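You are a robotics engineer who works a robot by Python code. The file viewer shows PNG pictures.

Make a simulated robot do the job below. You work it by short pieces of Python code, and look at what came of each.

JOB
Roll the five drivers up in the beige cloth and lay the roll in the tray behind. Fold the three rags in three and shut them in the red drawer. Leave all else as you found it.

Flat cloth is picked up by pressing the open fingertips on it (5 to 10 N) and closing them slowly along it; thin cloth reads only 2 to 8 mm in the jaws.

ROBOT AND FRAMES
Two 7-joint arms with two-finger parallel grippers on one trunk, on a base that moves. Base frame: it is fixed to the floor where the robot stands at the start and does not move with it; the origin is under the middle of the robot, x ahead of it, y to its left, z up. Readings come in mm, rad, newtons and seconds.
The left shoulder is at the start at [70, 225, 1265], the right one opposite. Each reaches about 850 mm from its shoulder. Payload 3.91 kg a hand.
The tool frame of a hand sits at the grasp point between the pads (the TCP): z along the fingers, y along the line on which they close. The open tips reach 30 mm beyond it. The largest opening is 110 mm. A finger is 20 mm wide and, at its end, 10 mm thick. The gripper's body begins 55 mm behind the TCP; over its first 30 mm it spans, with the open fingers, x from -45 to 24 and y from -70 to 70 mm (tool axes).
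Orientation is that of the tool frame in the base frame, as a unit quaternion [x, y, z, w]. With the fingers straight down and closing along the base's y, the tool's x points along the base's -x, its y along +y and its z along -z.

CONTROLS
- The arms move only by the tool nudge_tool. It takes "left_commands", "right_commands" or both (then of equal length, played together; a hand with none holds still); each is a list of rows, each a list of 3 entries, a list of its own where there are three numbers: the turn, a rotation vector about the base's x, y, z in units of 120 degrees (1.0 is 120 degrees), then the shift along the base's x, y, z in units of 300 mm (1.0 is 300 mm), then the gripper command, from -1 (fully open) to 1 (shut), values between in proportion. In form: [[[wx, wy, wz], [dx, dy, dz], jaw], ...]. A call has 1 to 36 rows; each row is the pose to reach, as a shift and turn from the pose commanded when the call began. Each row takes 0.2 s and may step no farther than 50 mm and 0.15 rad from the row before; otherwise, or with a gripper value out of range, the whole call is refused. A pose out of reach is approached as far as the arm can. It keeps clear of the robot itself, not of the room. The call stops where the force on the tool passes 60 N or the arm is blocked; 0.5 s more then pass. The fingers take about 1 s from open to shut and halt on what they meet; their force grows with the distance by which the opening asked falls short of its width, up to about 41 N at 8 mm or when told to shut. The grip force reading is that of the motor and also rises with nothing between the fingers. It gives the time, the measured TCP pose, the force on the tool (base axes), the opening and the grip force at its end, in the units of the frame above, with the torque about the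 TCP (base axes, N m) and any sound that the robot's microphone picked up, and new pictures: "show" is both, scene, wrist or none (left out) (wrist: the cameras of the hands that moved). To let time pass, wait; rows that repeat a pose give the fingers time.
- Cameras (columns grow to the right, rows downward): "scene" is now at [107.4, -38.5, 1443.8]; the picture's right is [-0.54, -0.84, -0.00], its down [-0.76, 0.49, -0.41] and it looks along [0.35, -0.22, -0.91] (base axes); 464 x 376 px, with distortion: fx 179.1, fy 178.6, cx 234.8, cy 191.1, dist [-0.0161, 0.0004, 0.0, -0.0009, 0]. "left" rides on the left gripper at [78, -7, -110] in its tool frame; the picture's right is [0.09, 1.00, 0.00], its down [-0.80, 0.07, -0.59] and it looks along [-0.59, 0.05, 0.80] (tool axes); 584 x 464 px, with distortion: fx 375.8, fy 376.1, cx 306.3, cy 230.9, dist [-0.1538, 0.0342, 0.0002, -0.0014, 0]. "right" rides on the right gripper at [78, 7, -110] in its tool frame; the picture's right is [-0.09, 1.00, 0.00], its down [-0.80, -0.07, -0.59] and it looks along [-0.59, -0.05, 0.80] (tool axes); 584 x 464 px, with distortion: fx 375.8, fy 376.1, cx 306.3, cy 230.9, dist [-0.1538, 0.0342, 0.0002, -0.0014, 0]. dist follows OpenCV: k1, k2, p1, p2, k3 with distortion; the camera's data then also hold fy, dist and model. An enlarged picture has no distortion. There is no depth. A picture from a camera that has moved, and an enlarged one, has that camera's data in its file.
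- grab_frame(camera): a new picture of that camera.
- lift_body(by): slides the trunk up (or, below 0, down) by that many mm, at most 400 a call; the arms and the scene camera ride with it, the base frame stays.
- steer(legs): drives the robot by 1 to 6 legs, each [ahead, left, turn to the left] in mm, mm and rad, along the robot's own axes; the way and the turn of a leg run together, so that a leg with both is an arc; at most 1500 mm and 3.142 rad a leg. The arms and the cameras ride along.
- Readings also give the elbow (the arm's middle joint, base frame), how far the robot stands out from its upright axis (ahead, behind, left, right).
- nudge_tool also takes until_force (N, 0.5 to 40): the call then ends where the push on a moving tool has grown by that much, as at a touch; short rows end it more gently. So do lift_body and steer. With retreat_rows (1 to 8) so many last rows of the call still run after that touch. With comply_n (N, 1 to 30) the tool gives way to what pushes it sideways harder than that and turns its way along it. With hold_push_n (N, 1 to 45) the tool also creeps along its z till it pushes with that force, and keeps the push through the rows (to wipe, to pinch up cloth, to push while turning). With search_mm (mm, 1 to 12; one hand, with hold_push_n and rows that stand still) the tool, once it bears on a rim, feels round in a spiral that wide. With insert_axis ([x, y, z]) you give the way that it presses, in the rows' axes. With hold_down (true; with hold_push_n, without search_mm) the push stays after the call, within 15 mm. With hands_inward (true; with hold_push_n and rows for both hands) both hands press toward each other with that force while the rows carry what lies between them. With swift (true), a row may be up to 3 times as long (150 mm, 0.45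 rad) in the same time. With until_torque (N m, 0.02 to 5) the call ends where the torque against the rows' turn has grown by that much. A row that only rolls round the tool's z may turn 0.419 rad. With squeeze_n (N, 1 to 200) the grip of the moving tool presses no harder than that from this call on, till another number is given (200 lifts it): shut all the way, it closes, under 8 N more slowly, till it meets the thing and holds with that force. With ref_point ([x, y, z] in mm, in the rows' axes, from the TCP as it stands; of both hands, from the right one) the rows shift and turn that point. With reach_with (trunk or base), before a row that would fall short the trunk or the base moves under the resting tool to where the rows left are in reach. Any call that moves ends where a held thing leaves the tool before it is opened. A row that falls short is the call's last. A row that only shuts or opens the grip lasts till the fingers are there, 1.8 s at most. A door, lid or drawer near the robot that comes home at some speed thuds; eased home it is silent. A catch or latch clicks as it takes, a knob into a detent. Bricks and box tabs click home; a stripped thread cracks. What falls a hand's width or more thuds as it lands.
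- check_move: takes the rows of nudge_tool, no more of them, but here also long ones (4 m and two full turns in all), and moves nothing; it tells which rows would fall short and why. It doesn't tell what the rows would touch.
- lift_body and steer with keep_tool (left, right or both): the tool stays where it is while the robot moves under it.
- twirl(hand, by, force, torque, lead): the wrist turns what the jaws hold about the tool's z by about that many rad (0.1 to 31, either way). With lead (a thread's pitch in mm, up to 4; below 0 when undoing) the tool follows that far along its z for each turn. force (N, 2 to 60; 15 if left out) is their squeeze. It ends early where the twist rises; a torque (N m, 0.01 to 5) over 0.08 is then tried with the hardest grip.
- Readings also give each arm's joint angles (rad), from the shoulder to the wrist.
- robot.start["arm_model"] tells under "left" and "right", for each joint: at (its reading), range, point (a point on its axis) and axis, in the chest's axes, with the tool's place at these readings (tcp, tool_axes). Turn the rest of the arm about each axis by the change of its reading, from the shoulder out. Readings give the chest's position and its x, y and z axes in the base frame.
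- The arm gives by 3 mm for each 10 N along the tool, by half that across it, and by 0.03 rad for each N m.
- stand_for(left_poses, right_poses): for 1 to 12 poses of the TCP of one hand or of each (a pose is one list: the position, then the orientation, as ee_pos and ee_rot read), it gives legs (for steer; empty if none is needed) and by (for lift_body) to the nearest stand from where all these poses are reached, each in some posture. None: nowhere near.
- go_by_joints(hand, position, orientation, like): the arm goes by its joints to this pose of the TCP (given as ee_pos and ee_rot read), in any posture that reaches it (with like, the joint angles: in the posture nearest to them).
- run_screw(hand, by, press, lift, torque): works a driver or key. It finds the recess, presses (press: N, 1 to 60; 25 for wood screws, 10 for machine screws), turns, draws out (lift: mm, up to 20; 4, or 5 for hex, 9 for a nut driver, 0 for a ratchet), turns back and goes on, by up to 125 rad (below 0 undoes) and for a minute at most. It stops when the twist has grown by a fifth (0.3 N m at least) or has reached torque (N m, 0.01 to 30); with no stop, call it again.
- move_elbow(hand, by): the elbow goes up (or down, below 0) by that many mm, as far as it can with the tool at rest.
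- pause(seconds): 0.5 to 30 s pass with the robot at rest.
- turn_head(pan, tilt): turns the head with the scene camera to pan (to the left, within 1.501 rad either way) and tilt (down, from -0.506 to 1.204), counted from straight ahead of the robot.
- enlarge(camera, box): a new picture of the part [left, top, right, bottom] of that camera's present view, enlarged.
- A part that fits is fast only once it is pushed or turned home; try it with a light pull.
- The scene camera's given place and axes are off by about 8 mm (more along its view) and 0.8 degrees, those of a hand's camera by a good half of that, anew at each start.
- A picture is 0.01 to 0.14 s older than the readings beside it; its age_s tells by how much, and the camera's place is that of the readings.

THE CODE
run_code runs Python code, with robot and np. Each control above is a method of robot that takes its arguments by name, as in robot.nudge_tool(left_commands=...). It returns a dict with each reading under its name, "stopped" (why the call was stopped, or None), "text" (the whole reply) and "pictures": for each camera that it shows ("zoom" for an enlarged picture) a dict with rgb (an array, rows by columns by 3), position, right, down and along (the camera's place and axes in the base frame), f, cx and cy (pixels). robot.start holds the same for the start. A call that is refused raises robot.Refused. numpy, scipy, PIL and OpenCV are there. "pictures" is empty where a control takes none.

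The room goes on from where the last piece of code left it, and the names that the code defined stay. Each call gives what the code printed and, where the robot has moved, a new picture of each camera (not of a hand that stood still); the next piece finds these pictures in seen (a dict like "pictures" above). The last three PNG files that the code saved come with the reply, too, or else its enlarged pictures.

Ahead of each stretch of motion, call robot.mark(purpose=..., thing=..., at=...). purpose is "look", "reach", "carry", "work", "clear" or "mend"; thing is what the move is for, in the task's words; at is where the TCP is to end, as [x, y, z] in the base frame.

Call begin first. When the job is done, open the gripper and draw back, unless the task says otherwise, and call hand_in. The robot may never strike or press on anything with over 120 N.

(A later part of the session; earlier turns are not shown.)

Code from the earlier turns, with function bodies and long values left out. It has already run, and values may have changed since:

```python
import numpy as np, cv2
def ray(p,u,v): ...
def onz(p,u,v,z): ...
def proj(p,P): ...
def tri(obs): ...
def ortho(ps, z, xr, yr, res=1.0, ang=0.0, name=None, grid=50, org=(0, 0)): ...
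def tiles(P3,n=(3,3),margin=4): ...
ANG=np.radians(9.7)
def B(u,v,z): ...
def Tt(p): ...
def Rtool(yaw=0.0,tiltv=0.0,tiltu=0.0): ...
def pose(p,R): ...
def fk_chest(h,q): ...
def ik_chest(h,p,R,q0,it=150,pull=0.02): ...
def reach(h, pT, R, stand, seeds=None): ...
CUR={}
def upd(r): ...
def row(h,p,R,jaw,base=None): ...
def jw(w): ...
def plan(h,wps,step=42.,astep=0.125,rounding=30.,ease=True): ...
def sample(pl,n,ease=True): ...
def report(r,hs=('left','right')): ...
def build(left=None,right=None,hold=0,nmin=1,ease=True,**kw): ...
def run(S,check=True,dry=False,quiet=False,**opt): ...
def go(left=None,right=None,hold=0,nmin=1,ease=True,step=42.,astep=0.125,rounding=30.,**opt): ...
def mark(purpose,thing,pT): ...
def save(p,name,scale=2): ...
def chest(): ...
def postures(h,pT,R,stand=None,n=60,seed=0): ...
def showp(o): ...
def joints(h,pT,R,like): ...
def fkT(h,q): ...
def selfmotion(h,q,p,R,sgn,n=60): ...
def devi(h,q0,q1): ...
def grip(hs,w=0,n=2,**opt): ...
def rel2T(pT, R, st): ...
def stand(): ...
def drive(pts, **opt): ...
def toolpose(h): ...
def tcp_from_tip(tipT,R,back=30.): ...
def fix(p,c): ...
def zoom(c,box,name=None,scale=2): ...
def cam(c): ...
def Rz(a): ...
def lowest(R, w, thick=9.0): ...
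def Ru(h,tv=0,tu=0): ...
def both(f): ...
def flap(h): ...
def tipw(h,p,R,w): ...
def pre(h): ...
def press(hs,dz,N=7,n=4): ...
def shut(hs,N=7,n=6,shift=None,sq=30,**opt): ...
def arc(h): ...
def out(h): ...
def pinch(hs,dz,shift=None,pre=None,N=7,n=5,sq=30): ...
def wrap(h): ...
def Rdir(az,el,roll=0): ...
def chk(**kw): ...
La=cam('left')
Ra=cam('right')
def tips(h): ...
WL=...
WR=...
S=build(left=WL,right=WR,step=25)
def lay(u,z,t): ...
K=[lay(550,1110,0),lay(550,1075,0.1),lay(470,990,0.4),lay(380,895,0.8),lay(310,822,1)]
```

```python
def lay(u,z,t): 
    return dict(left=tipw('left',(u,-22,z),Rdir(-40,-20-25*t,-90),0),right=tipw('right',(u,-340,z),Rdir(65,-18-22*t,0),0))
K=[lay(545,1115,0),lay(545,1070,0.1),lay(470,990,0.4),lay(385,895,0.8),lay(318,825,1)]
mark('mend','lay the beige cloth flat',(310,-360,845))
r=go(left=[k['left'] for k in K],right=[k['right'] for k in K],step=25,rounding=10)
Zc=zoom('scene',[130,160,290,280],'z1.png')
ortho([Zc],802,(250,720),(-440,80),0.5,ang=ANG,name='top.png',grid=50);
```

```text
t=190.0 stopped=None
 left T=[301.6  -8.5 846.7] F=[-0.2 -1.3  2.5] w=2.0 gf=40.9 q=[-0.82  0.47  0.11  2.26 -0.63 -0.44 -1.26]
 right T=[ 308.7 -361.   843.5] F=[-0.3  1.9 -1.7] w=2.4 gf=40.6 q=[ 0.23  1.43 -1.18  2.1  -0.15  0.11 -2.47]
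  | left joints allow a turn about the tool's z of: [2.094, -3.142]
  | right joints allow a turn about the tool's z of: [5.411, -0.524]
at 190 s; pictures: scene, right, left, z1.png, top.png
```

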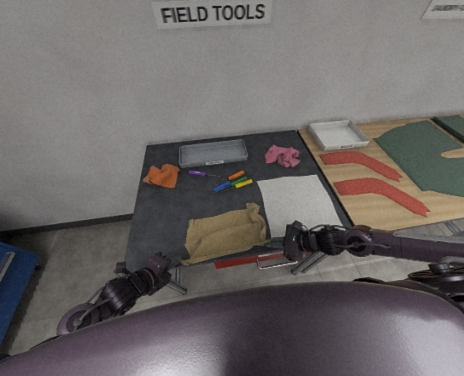

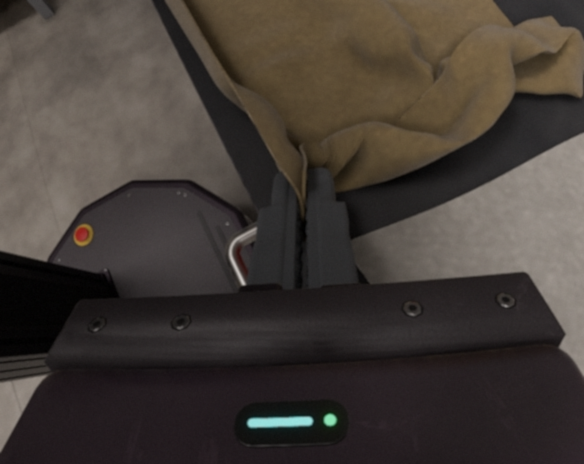

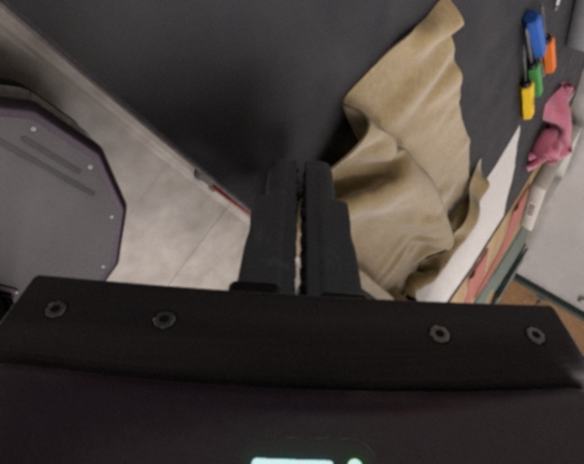

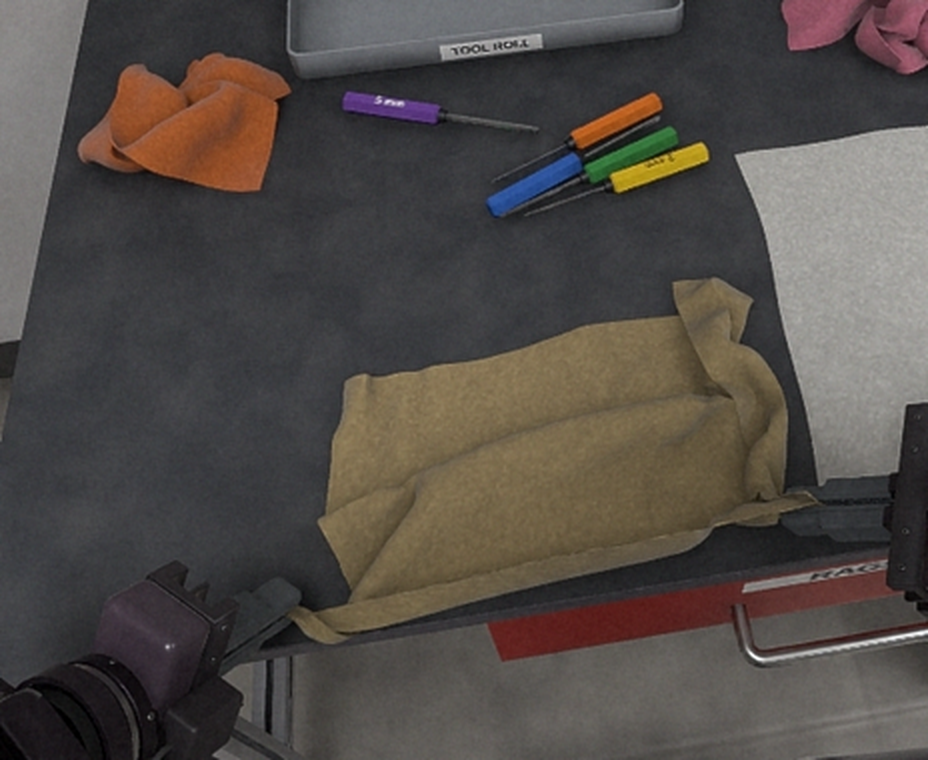

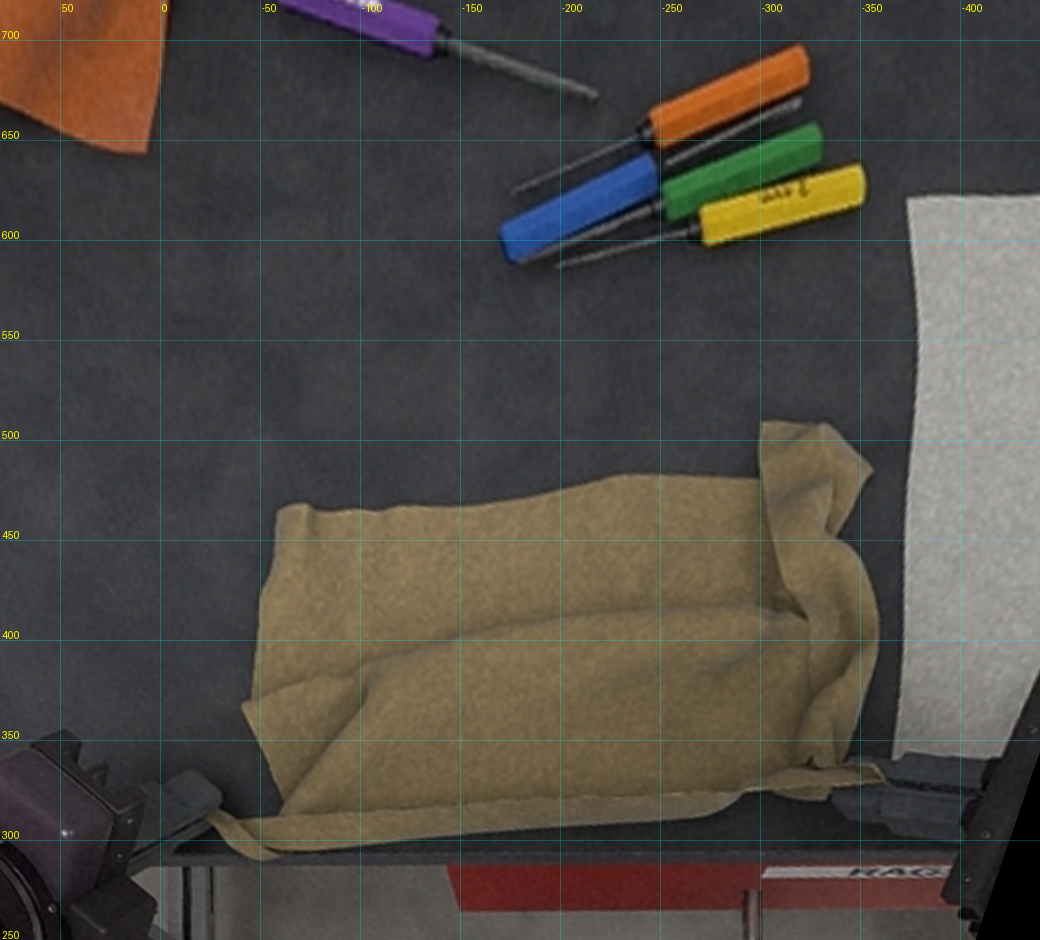

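```python
mark('mend','let go of the beige cloth',(330,-390,880))
r=go(left=[tipw('left',(322,-22,816),Rdir(-40,-47,-90),0)],right=[tipw('right',(325,-340,820),Rdir(65,-42,0),0)],quiet=True)
r=grip(['left','right'],22,1,quiet=True,squeeze_n=200)
WL=[tipw('left',(312,0,850),Rdir(-40,-47,-90),25),tipw('left',(400,-130,890),Rtool(-50,20,-15),40),tipw('left',(480,-290,870),Rtool(-5,10,-10),44)]
WR=[tipw('right',(318,-365,850),Rdir(65,-42,0),25),tipw('right',(335,-420,900),Rdir(30,-45,50),40),tipw('right',(335,-400,880),Rtool(90,20,5),44)]
print(chk(left=WL,right=WR))
```

```text
n=24 left | row 22: the arm would meet the robot's body; short by 24.0 mm and 0.105 rad
at 192 s; pictures: scene, right, left
```

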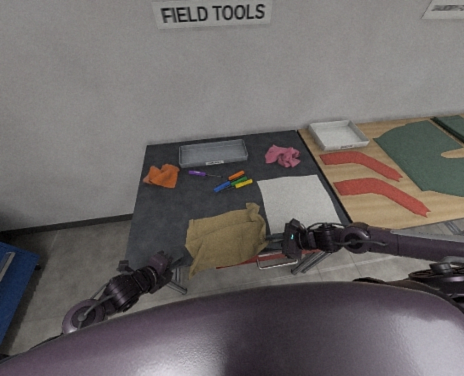

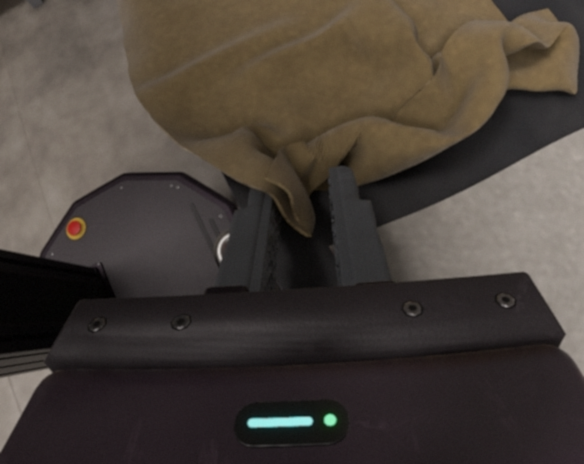

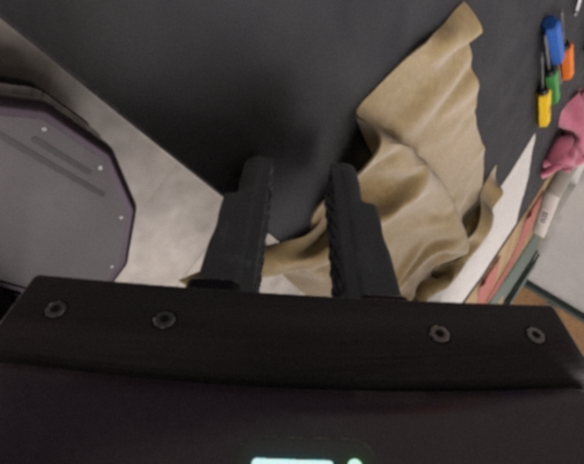

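```python
Zc=zoom('scene',[175,190,290,280],'z1.png')
Zr_=zoom('right',[200,80,420,260],'z2.png',2)
print(chk(left=WL[:2]+[tipw('left',(480,-290,870),Rtool(-25,18,-12),44)],right=WR))
```

```text
n=24 left | row 24: the arm would meet the robot's body; short by 12.0 mm and 0.035 rad
at 192 s; pictures: scene, z1.png, z2.png
```

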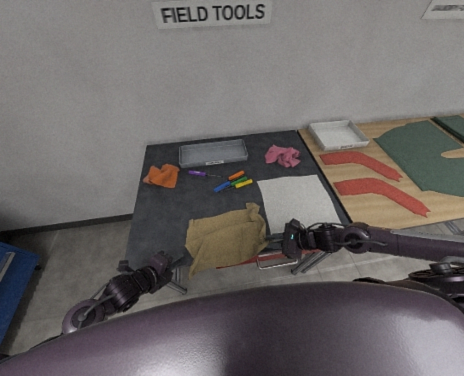

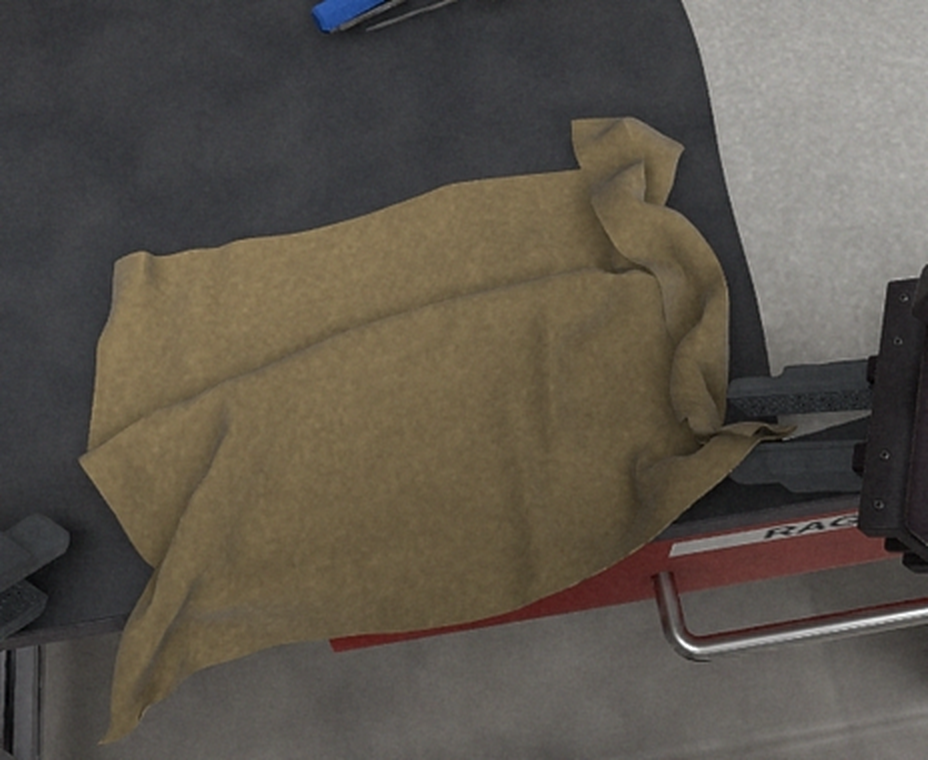

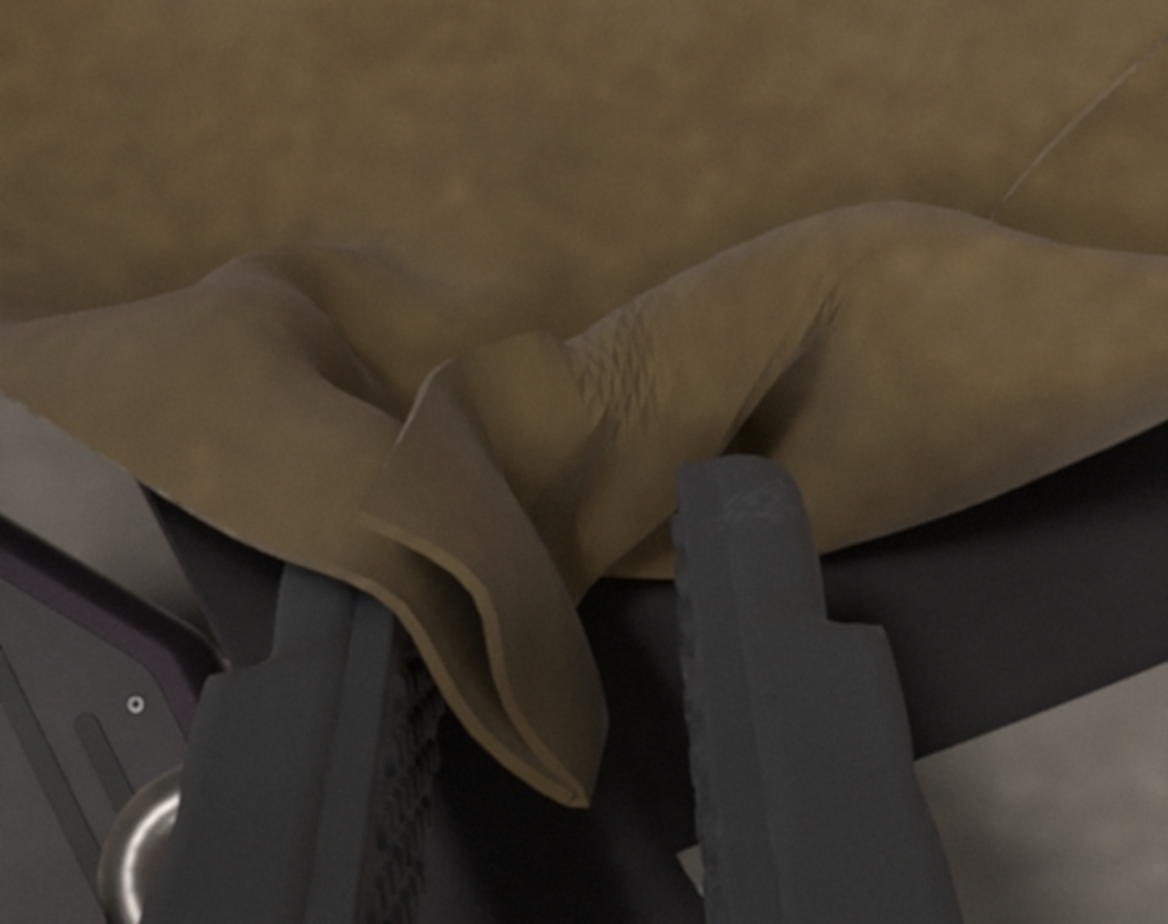

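```python
WL=[tipw('left',(312,0,850),Rdir(-40,-47,-90),25),tipw('left',(400,-110,890),Rtool(-50,20,-15),40),tipw('left',(480,-200,875),Rtool(-5,14,-6),44)]
WR=[tipw('right',(316,-372,838),Rdir(65,-42,0),25),tipw('right',(335,-390,900),Rdir(30,-45,50),40),tipw('right',(335,-310,890),Rtool(90,18,5),44)]
print(chk(left=WL,right=WR))
mark('mend','the right end of the beige cloth',(330,-400,918))
r=go(left=WL,right=WR,astep=0.14)
r=drive([(-15,-265,0)])
Zc=zoom('scene',[150,185,270,280],'z1.png')
La=cam('left');Ra=cam('right')
ortho([La],803,(420,580),(-400,-220),0.2,ang=ANG,name='top2.png',grid=10);
ortho([Ra],803,(260,420),(-420,-240),0.2,ang=ANG,name='top3.png',grid=10);
```

```text
ok n=24
CHECK n=21: left hand would fall short: row 12, 13, 14, 15, 16 (row 12: the arm would meet the robot's body; short by 13.0 mm and 0.122 rad; another posture of the arm reaches the last pose; with reach_with the robot looks for a place from which the rows are in reach)
Traceback (most recent call last):
  File "code97", line 6, in <module>
    r=go(left=WL,right=WR,astep=0.14)
  File "code10", line 71, in go
    return run(build(left,right,hold,nmin,ease,step=step,astep=astep,rounding=rounding),**opt)
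  File "code10", line 54, in run
    raise RuntimeError('not in reach')
RuntimeError: not in reach
at 192 s; pictures: scene
```

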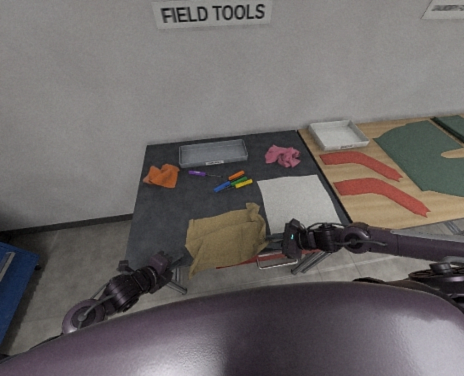

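```python
r=go(left=WL,right=WR)
r=drive([(-15,-265,0)])
Zc=zoom('scene',[150,185,270,280],'z1.png')
La=cam('left');Ra=cam('right')
ortho([La],803,(420,580),(-400,-220),0.2,ang=ANG,name='top2.png',grid=10);
ortho([Ra],803,(260,420),(-420,-240),0.2,ang=ANG,name='top3.png',grid=10);
```

```text
t=199.6 stopped=None
 left T=[ 472.4 -199.   903.1] F=[0.7 1.  0.6] w=44.8 gf=0.0 q=[ 1.14  0.27 -1.36  1.53 -1.43 -0.61  2.62]
 right T=[ 326.2 -313.7  917.9] F=[-0.7 -0.2 -0.6] w=43.6 gf=0.1 q=[ 1.03  0.88 -1.41  2.35 -1.46 -0.73  1.38]
  | left joints allow a turn about the tool's z of: [6.283, -0.349]
  | right joints allow a turn about the tool's z of: [1.571, -4.363]
t=201.4 stopped=None
 left T=[ 469.3 -285.5  903.2] F=[1.1 0.2 0.7] w=44.8 gf=0.0 q=[ 1.14  0.27 -1.36  1.52 -1.43 -0.61  2.62]
 right T=[ 323.3 -401.3  917.9] F=[-1.1  0.4 -1.3] w=43.6 gf=0.0 q=[ 1.03  0.88 -1.41  2.35 -1.47 -0.73  1.38]
stand [ -17.8 -271.4    0.2] chest [34.5, -267.9, 1265.6] [520.0, 260.0, 350.0, 510.0]
at 201 s; pictures: scene, right, left, z1.png, top2.png, top3.png
```

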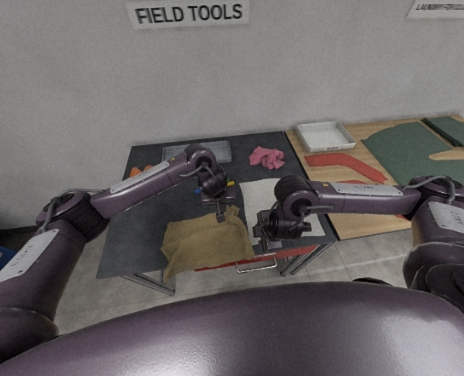

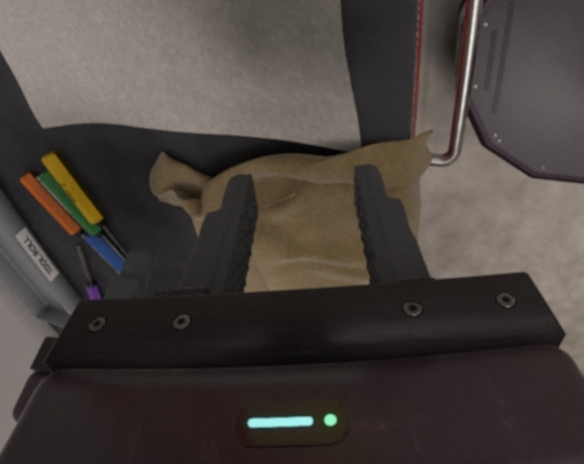

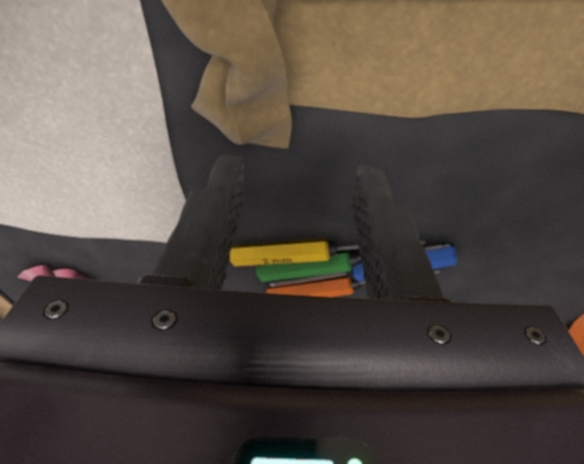

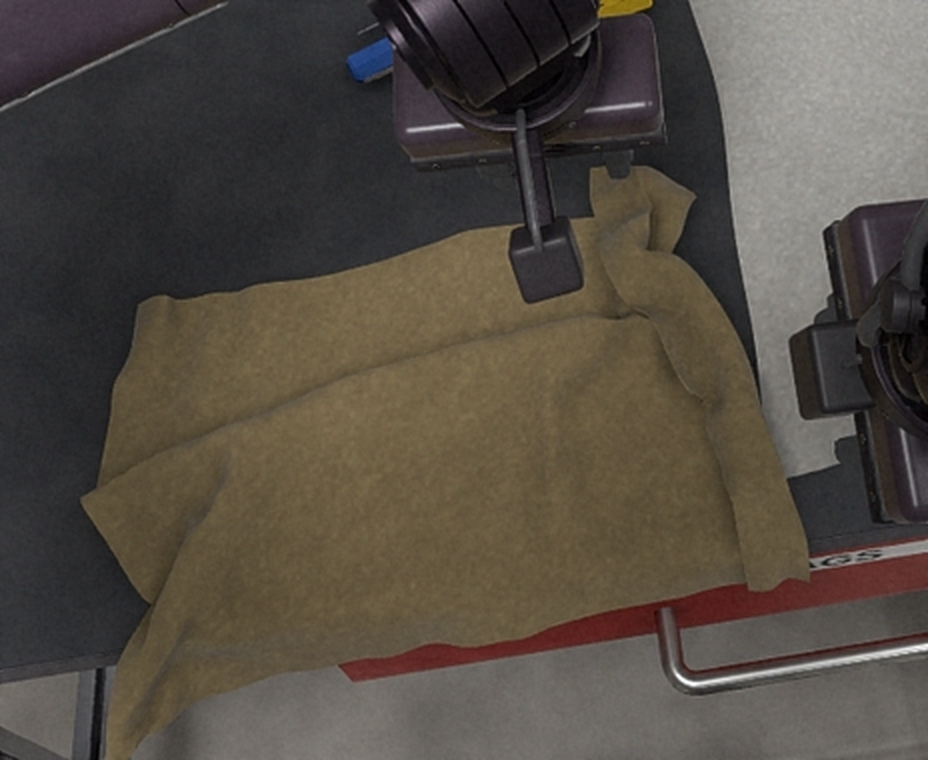

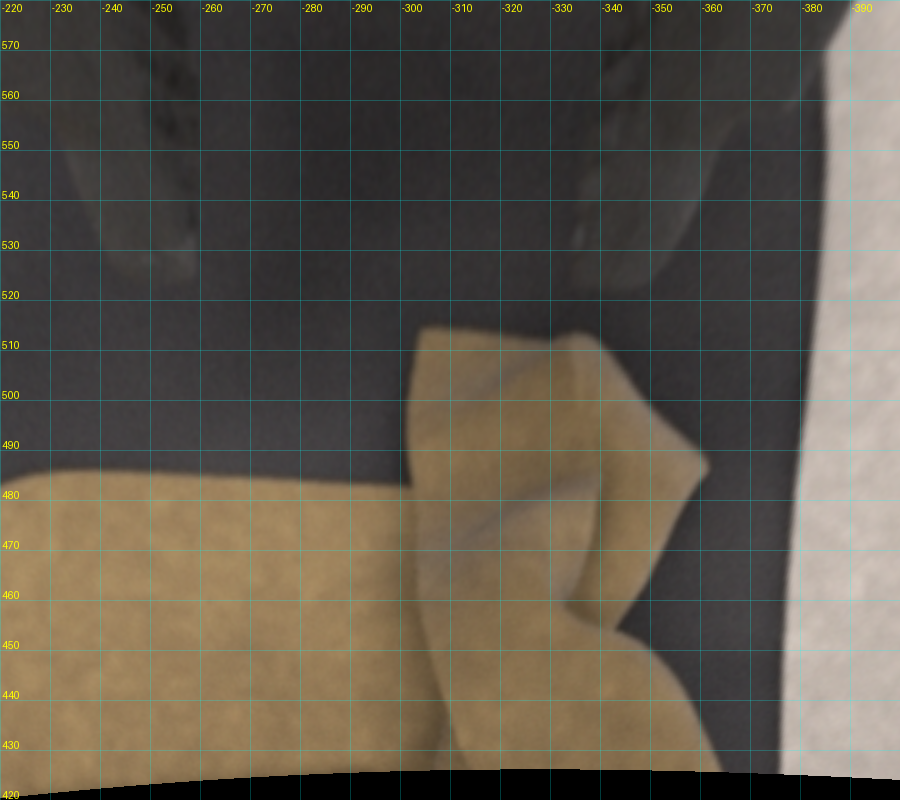

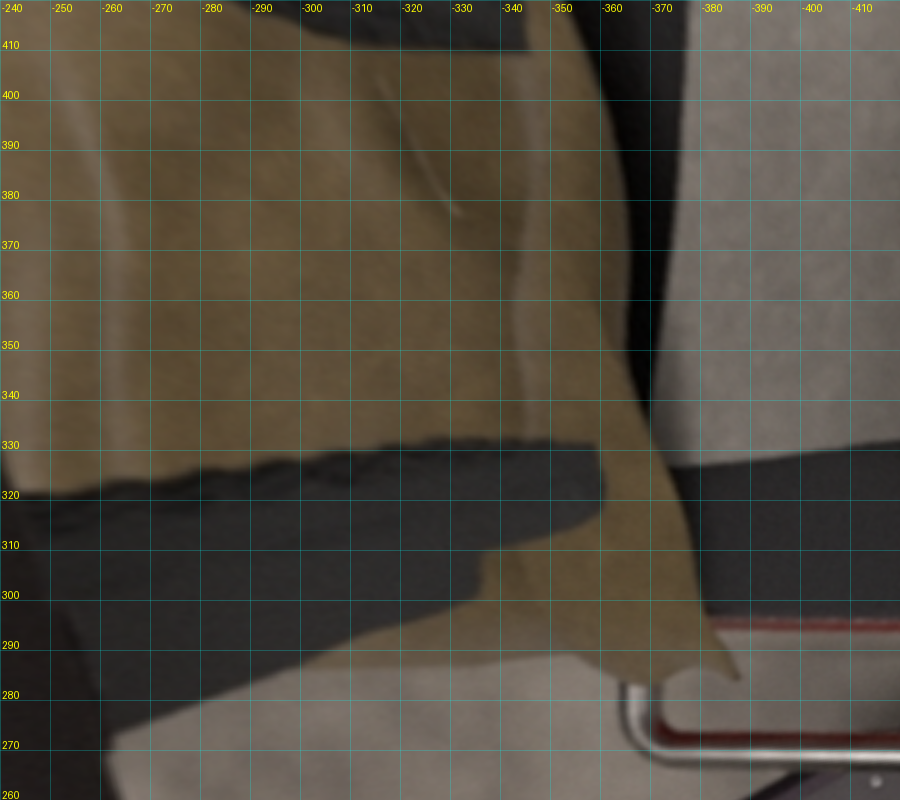

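```python
Rq=Rtool(-175,0,0)
W=[tipw('left',(490,-300,868),Rtool(-90,8,-3),44),tipw('left',(502,-316,835),Rtool(-165,0,0),44),tipw('left',(502,-316,812),Rq,44)]
print(chk(left=W,astep=0.14))
mark('mend','the far right corner of the beige cloth',(502,-316,832))
r=go(left=W,astep=0.14,rounding=10)
La=cam('left');Zl_=zoom('left',[150,60,450,290],'z2.png',2)
```

```text
ok n=23
t=207.0 stopped=None
 left T=[ 501.9 -315.9  841.9] F=[ 1.2  1.  -1. ] w=44.8 gf=0.0 q=[ 1.51 -0.16 -2.14  0.99 -1.06  0.24 -0.26]
  | left joints allow a turn about the tool's z of: [2.967, -3.665]
at 207 s; pictures: scene, left, z2.png
```

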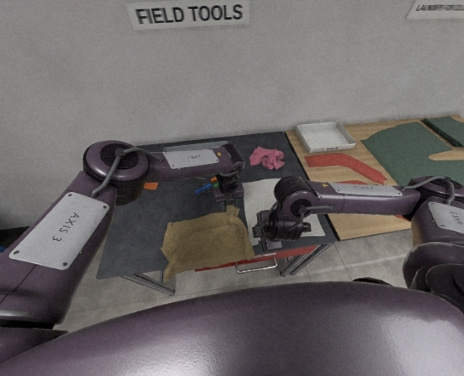

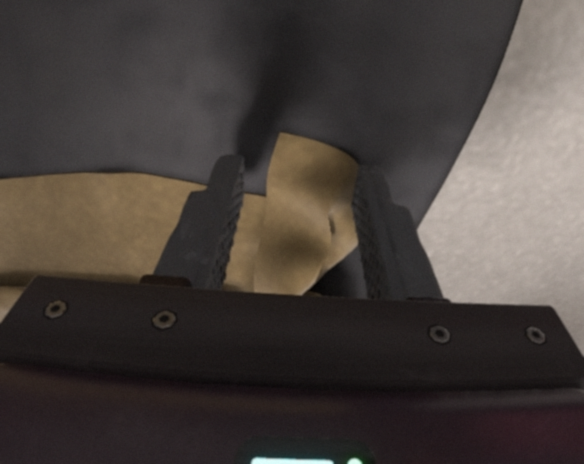

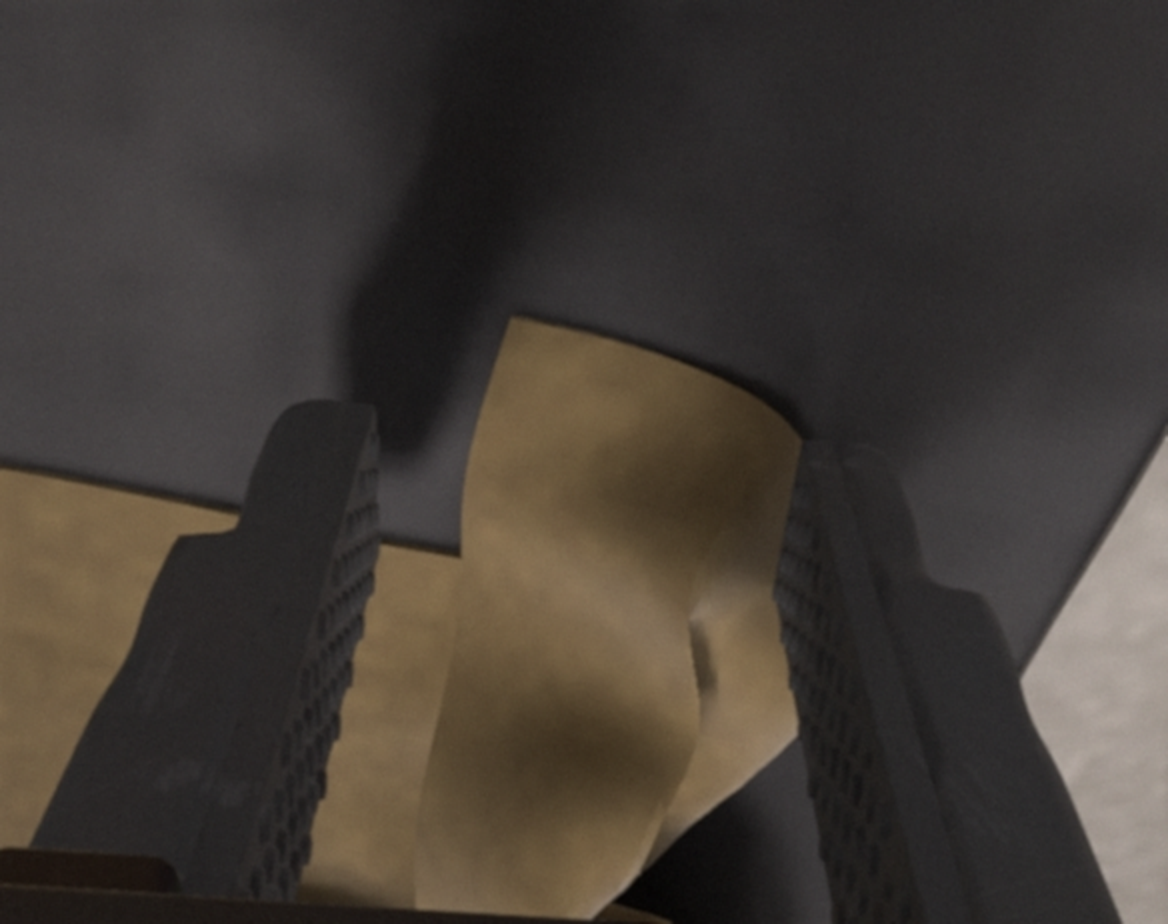

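```python
r=pinch(['left'],11,pre=(0,-2,0),N=6,n=6,sq=35)
if r['left_gripper_width']>0.8:
    W=[tipw('left',(515,-310,850),Rtool(-170,3,0),0),tipw('left',(550,-290,945),Rtool(-150,15,-5),0)]
    print(chk(left=W)); r=go(left=W,step=25)
Zc=zoom('scene',[150,165,270,280],'z1.png')
Ra=cam('right');Zr_=zoom('right',[130,40,480,290],'z2.png',2)
```

```text
t=210.6 stopped=None
 left T=[ 502.3 -317.7  831.6] F=[ 0.4 -0.4  7.3] w=2.4 gf=41.1 q=[ 1.48 -0.18 -2.15  0.94 -1.04  0.24 -0.28]
  | left joints allow a turn about the tool's z of: [2.967, -4.189]
ok n=6
t=212.8 stopped=None
 left T=[ 541.6 -287.2  971.8] F=[ 0.4 -1.3 -0.3] w=2.4 gf=41.3 q=[ 1.71  0.16 -1.89  1.4  -1.13 -0.04  0.22]
  | left joints allow a turn about the tool's z of: [3.665, -2.967]
at 213 s; pictures: scene, left, z1.png, z2.png
```

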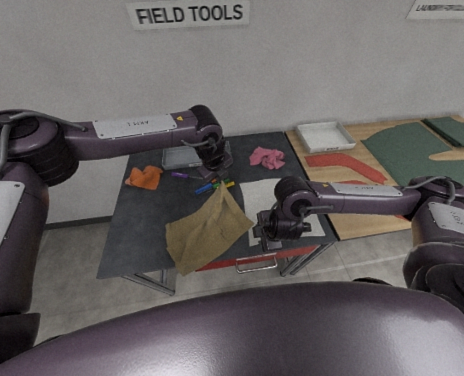

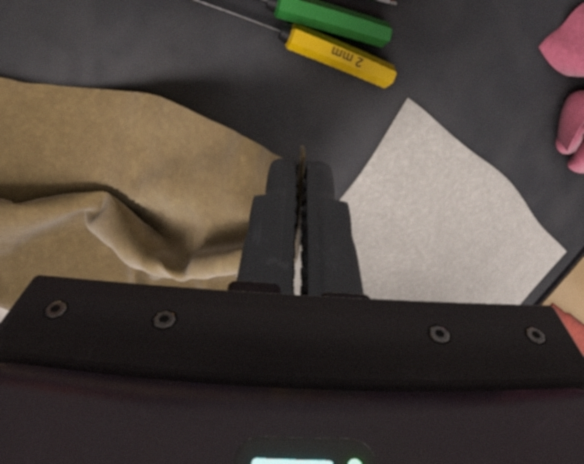

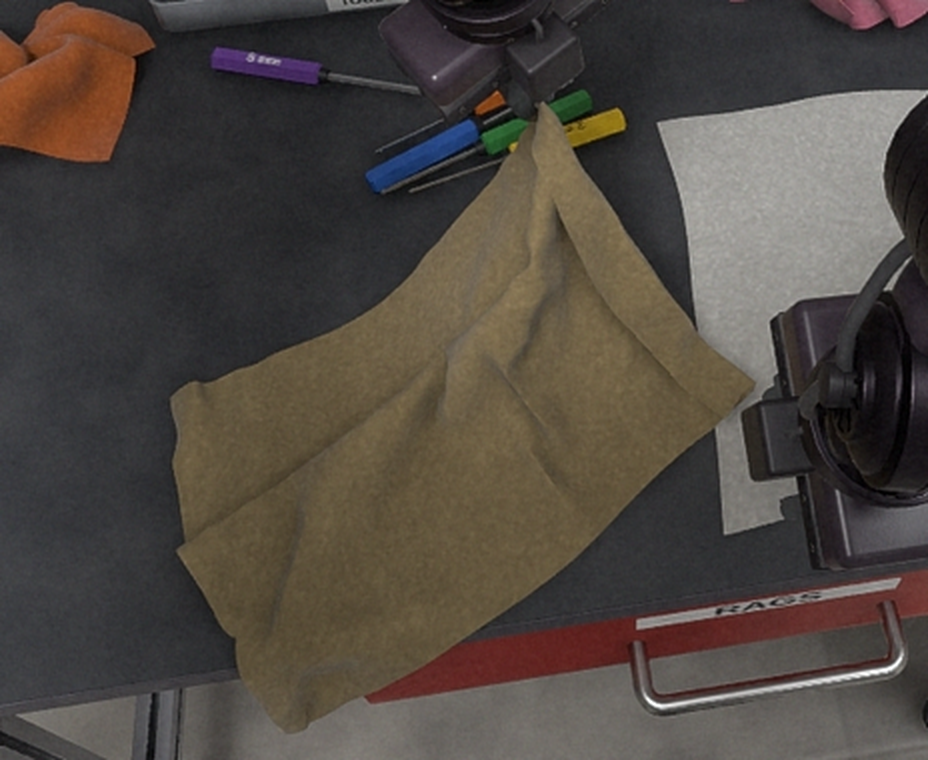

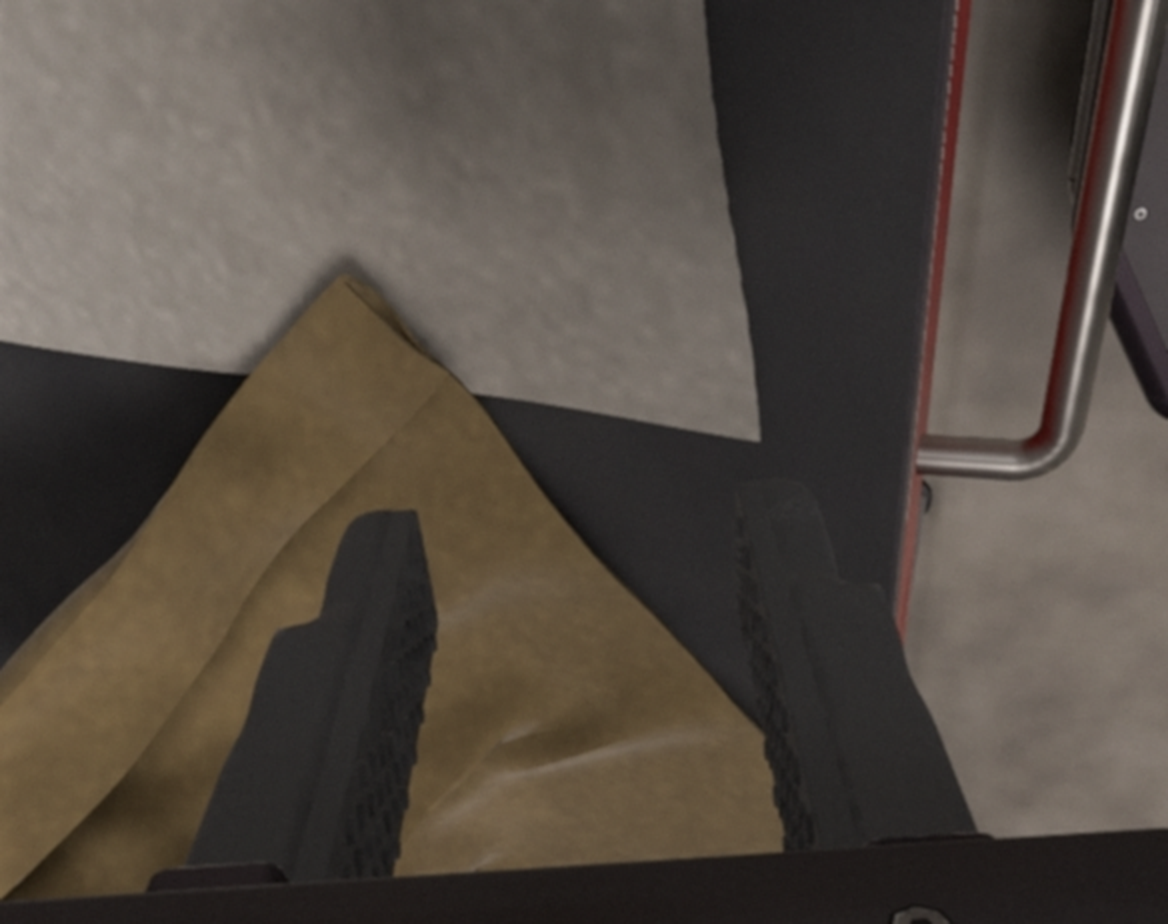

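```python
WL=[tipw('left',(550,-195,945),Rtool(-130,18,-5),0)]
WR=[tipw('right',(420,-385,865),Rtool(90,8,3),44)]
print(chk(left=WL,right=WR))
mark('mend','the near right corner of the beige cloth',(420,-385,895))
r=go(left=WL,right=WR,step=25)
Ra=cam('right');ortho([Ra],803,(350,530),(-430,-250),0.2,ang=ANG,name='top3.png',grid=10);
```

```text
ok n=4
t=215.0 stopped=None
 left T=[ 540.9 -192.1  970.9] F=[-0.1 -0.6 -0.3] w=2.4 gf=40.8 q=[ 1.71  0.46 -1.89  1.63 -1.1  -0.15  0.47]
 right T=[ 415.7 -385.5  895. ] F=[-1.  -0.9 -1.2] w=43.6 gf=0.2 q=[ 1.34  0.7  -1.66  1.91 -1.29 -0.36  1.18]
  | left joints allow a turn about the tool's z of: [3.84, -2.618]
  | right joints allow a turn about the tool's z of: [1.92, -4.538]
at 215 s; pictures: scene, right, left, top3.png
```

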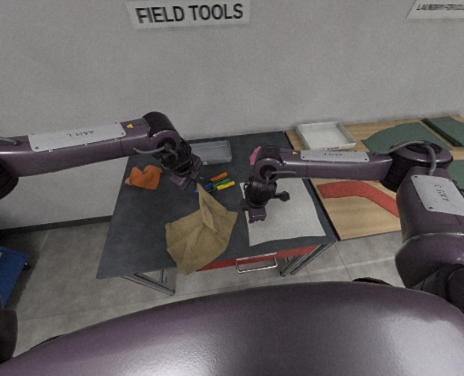

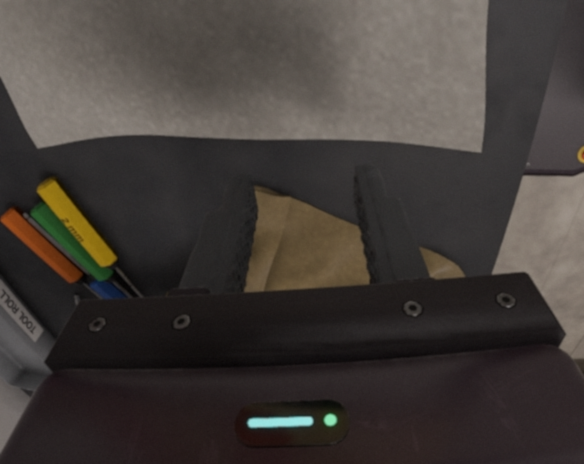

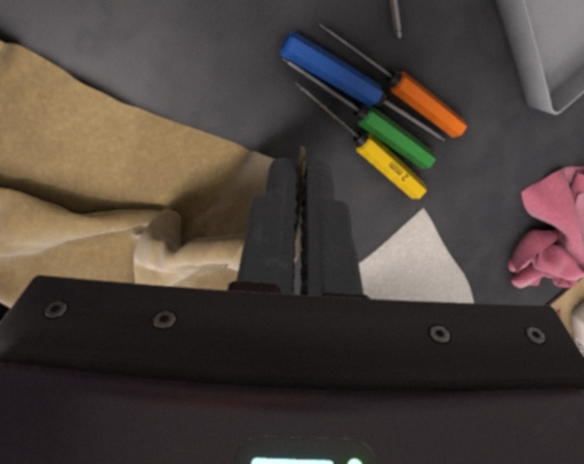

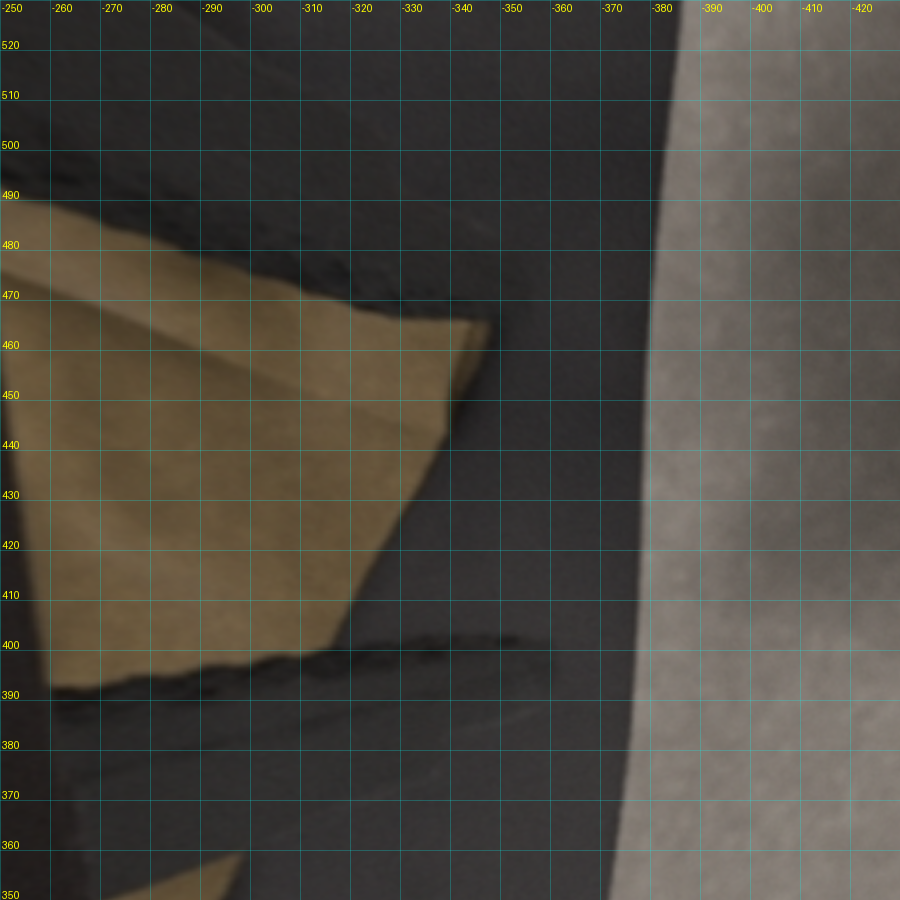

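```python
Rh=Rtool(70,0,0)
mark('mend','open the folded hem of the beige cloth',(449,-322,832))
W=[tipw('right',(447,-328,830),Rh,12),tipw('right',(449,-322,809),Rh,12)]
r=go(right=W,step=25,rounding=8,quiet=True)
Zr_=zoom('right',[130,40,480,290],'z1.png',1)
p,R=CUR['right']; p=p+[0,0,-7]
r=run({'right':[(p,R,12)]*3+[(p,R,w) for w in (22,32,42,52,62,72,72)]},check=False,hold_push_n=4)
Zr_=zoom('right',[130,40,480,290],'z2.png',2)
```

```text
t=229.4 stopped=None
 right T=[ 448.6 -320.6  832.1] F=[-0.7  0.9  1.3] w=72.0 gf=0.0 q=[ 1.32  0.33 -1.78  1.44 -1.25 -0.21  1.46]
  | right joints allow a turn about the tool's z of: [1.571, -4.887]
at 229 s; pictures: scene, right, z1.png, z2.png
```

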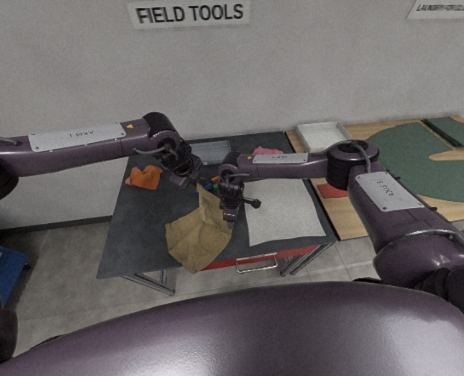

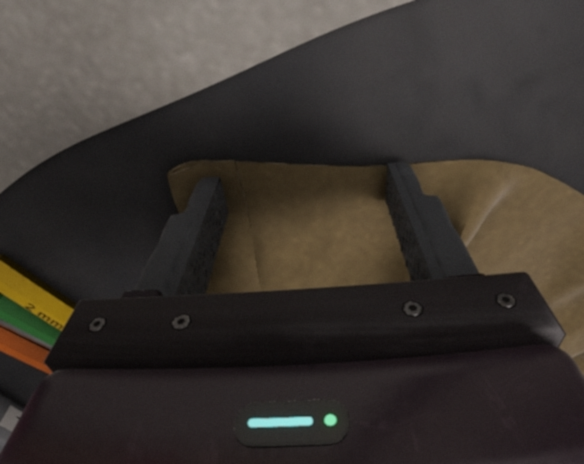

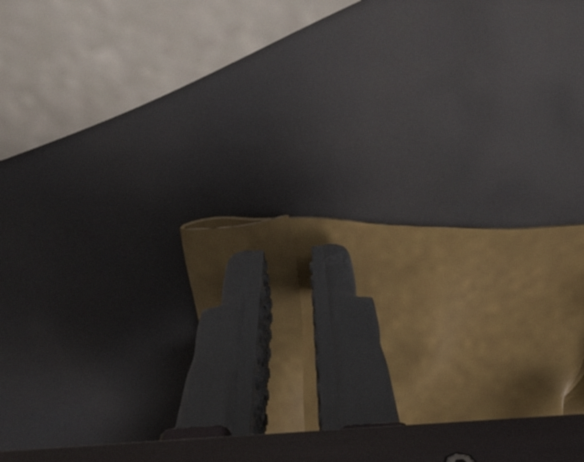

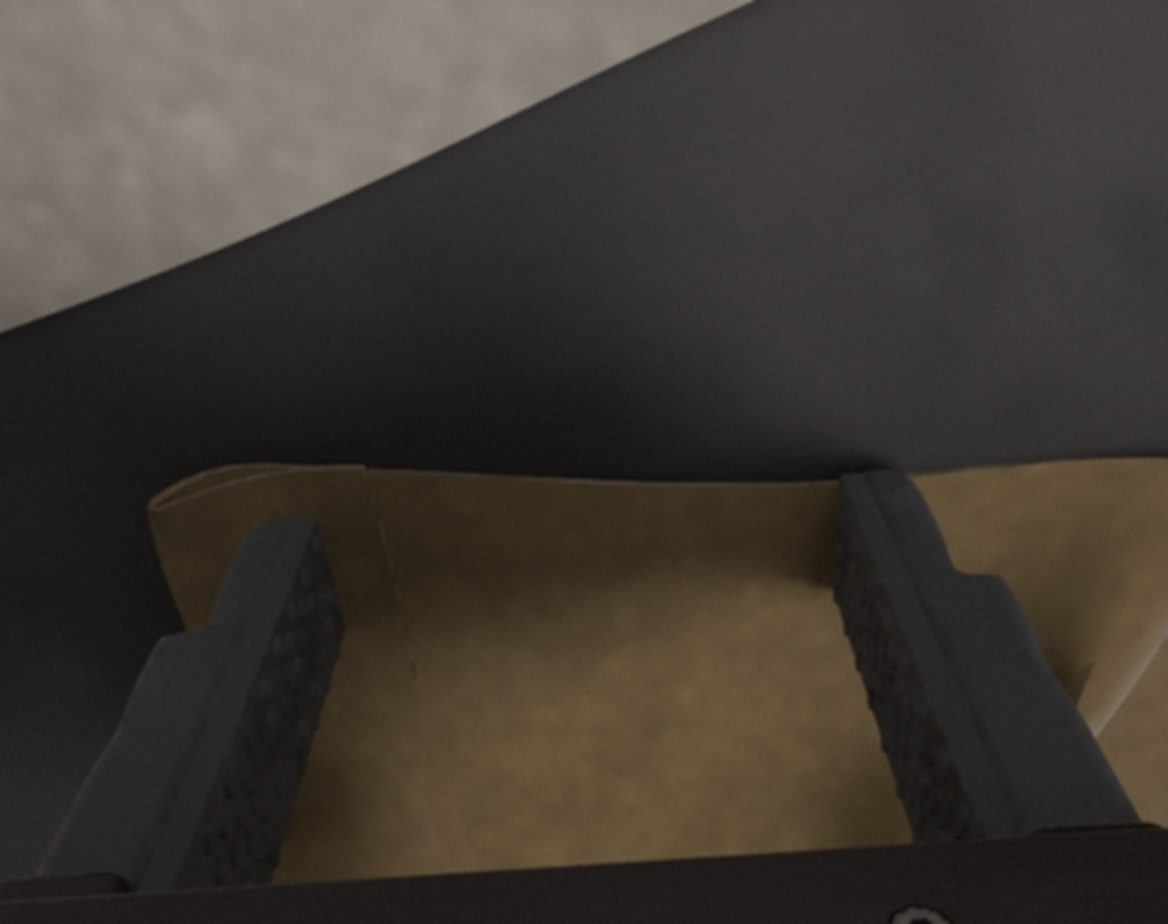

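```python
tipB=Tt(onz(Zr_,150/2,503/2,804)); e1=Tt(onz(Zr_,185/2,625/2,804)); e2=Tt(onz(Zr_,840/2,482/2,802)); print(tipB,e1,e2)
def corner(tip,a,b,depth):
    d1=(a-tip)[:2];d2=(b-tip)[:2];bis=d1/np.linalg.norm(d1)+d2/np.linalg.norm(d2);bis/=np.linalg.norm(bis)
    return tip[:2]+bis*depth,np.degrees(np.arctan2(bis[1],bis[0]))
c,az=corner(tipB,e1,e2,17); print(c,az)
Rh=Rtool(az,0,0)
mark('mend','the near right corner of the beige cloth',(c[0],c[1],832))
p=tips('right')
W=[tipw('right',p+[0,0,14],CUR['right'][1],66),tipw('right',(c[0],c[1],820),Rh,52),tipw('right',(c[0],c[1],810),Rh,52)]
r=go(right=W,step=25,rounding=6,quiet=True)
Zr_=zoom('right',[130,40,480,290],'z1.png',1)
```

```text
[ 496.  -354.1  804. ] [ 503.4 -336.6  804. ] [ 413.6 -318.3  802. ]
[ 489.7 -338.3] 111.77095286885069
at 231 s; pictures: scene, right, z1.png
```

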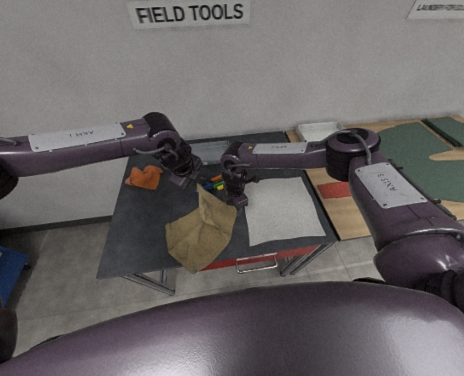

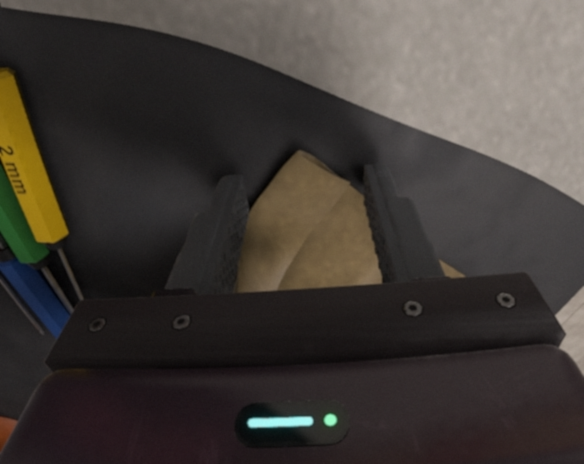

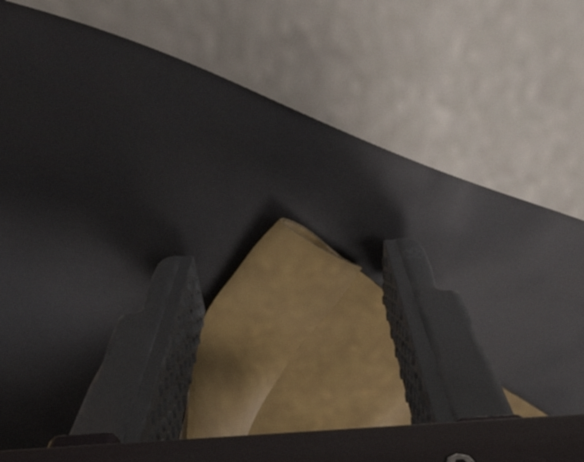

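```python
r=pinch(['right'],9,N=6,n=6,sq=35)
print(tips('left'),tips('right'))
VC=-200.
def two(u,z,half,tv,tu=0,yl=-100,yr=112): 
    return dict(left=tipw('left',(u,VC+half,z),Rtool(yl,tv,-tu),0),right=tipw('right',(u,VC-half,z),Rtool(yr,tv,tu),0))
def seq(K): return dict(left=[k['left'] for k in K],right=[k['right'] for k in K])
for tv in (10,25,40):
    K=[two(500,960,105,15,0,-115),two(450,1130,112,30),two(360,1170,115,tv),two(290,1120,115,tv),two(290,1020,115,tv),two(400,900,115,15),two(560,815,115,5)]
    print(tv,chk(**seq(K)))
```

```text
t=235.6 stopped=None
 right T=[ 490.5 -338.2  830.7] F=[-1.9 -1.6  5.7] w=3.2 gf=41.1 q=[ 1.39  0.29 -1.88  1.29 -1.18 -0.06  0.64]
  | right joints allow a turn about the tool's z of: [2.618, -4.014]
[ 550. -195.  945.] [ 490.2 -338.   800.7]
10 n=25 left | row 13: joint 4, 5 at its end (1 is at the shoulder); short by 18.0 mm and 0.0 rad
25 n=25 left | right | row 11: joint 4, 5 at its end (1 is at the shoulder); short by 17.0 mm and 0.0 rad | row 13: the arm would meet the robot's body; short by 20.0 mm and 0.0 rad
40 n=25 left | right | row 10: joint 4, 5 at its end (1 is at the shoulder); short by 28.0 mm and 0.052 rad | row 11: the arm would meet the robot's body; short by 6.0 mm and 0.017 rad
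at 236 s; pictures: scene, right
```

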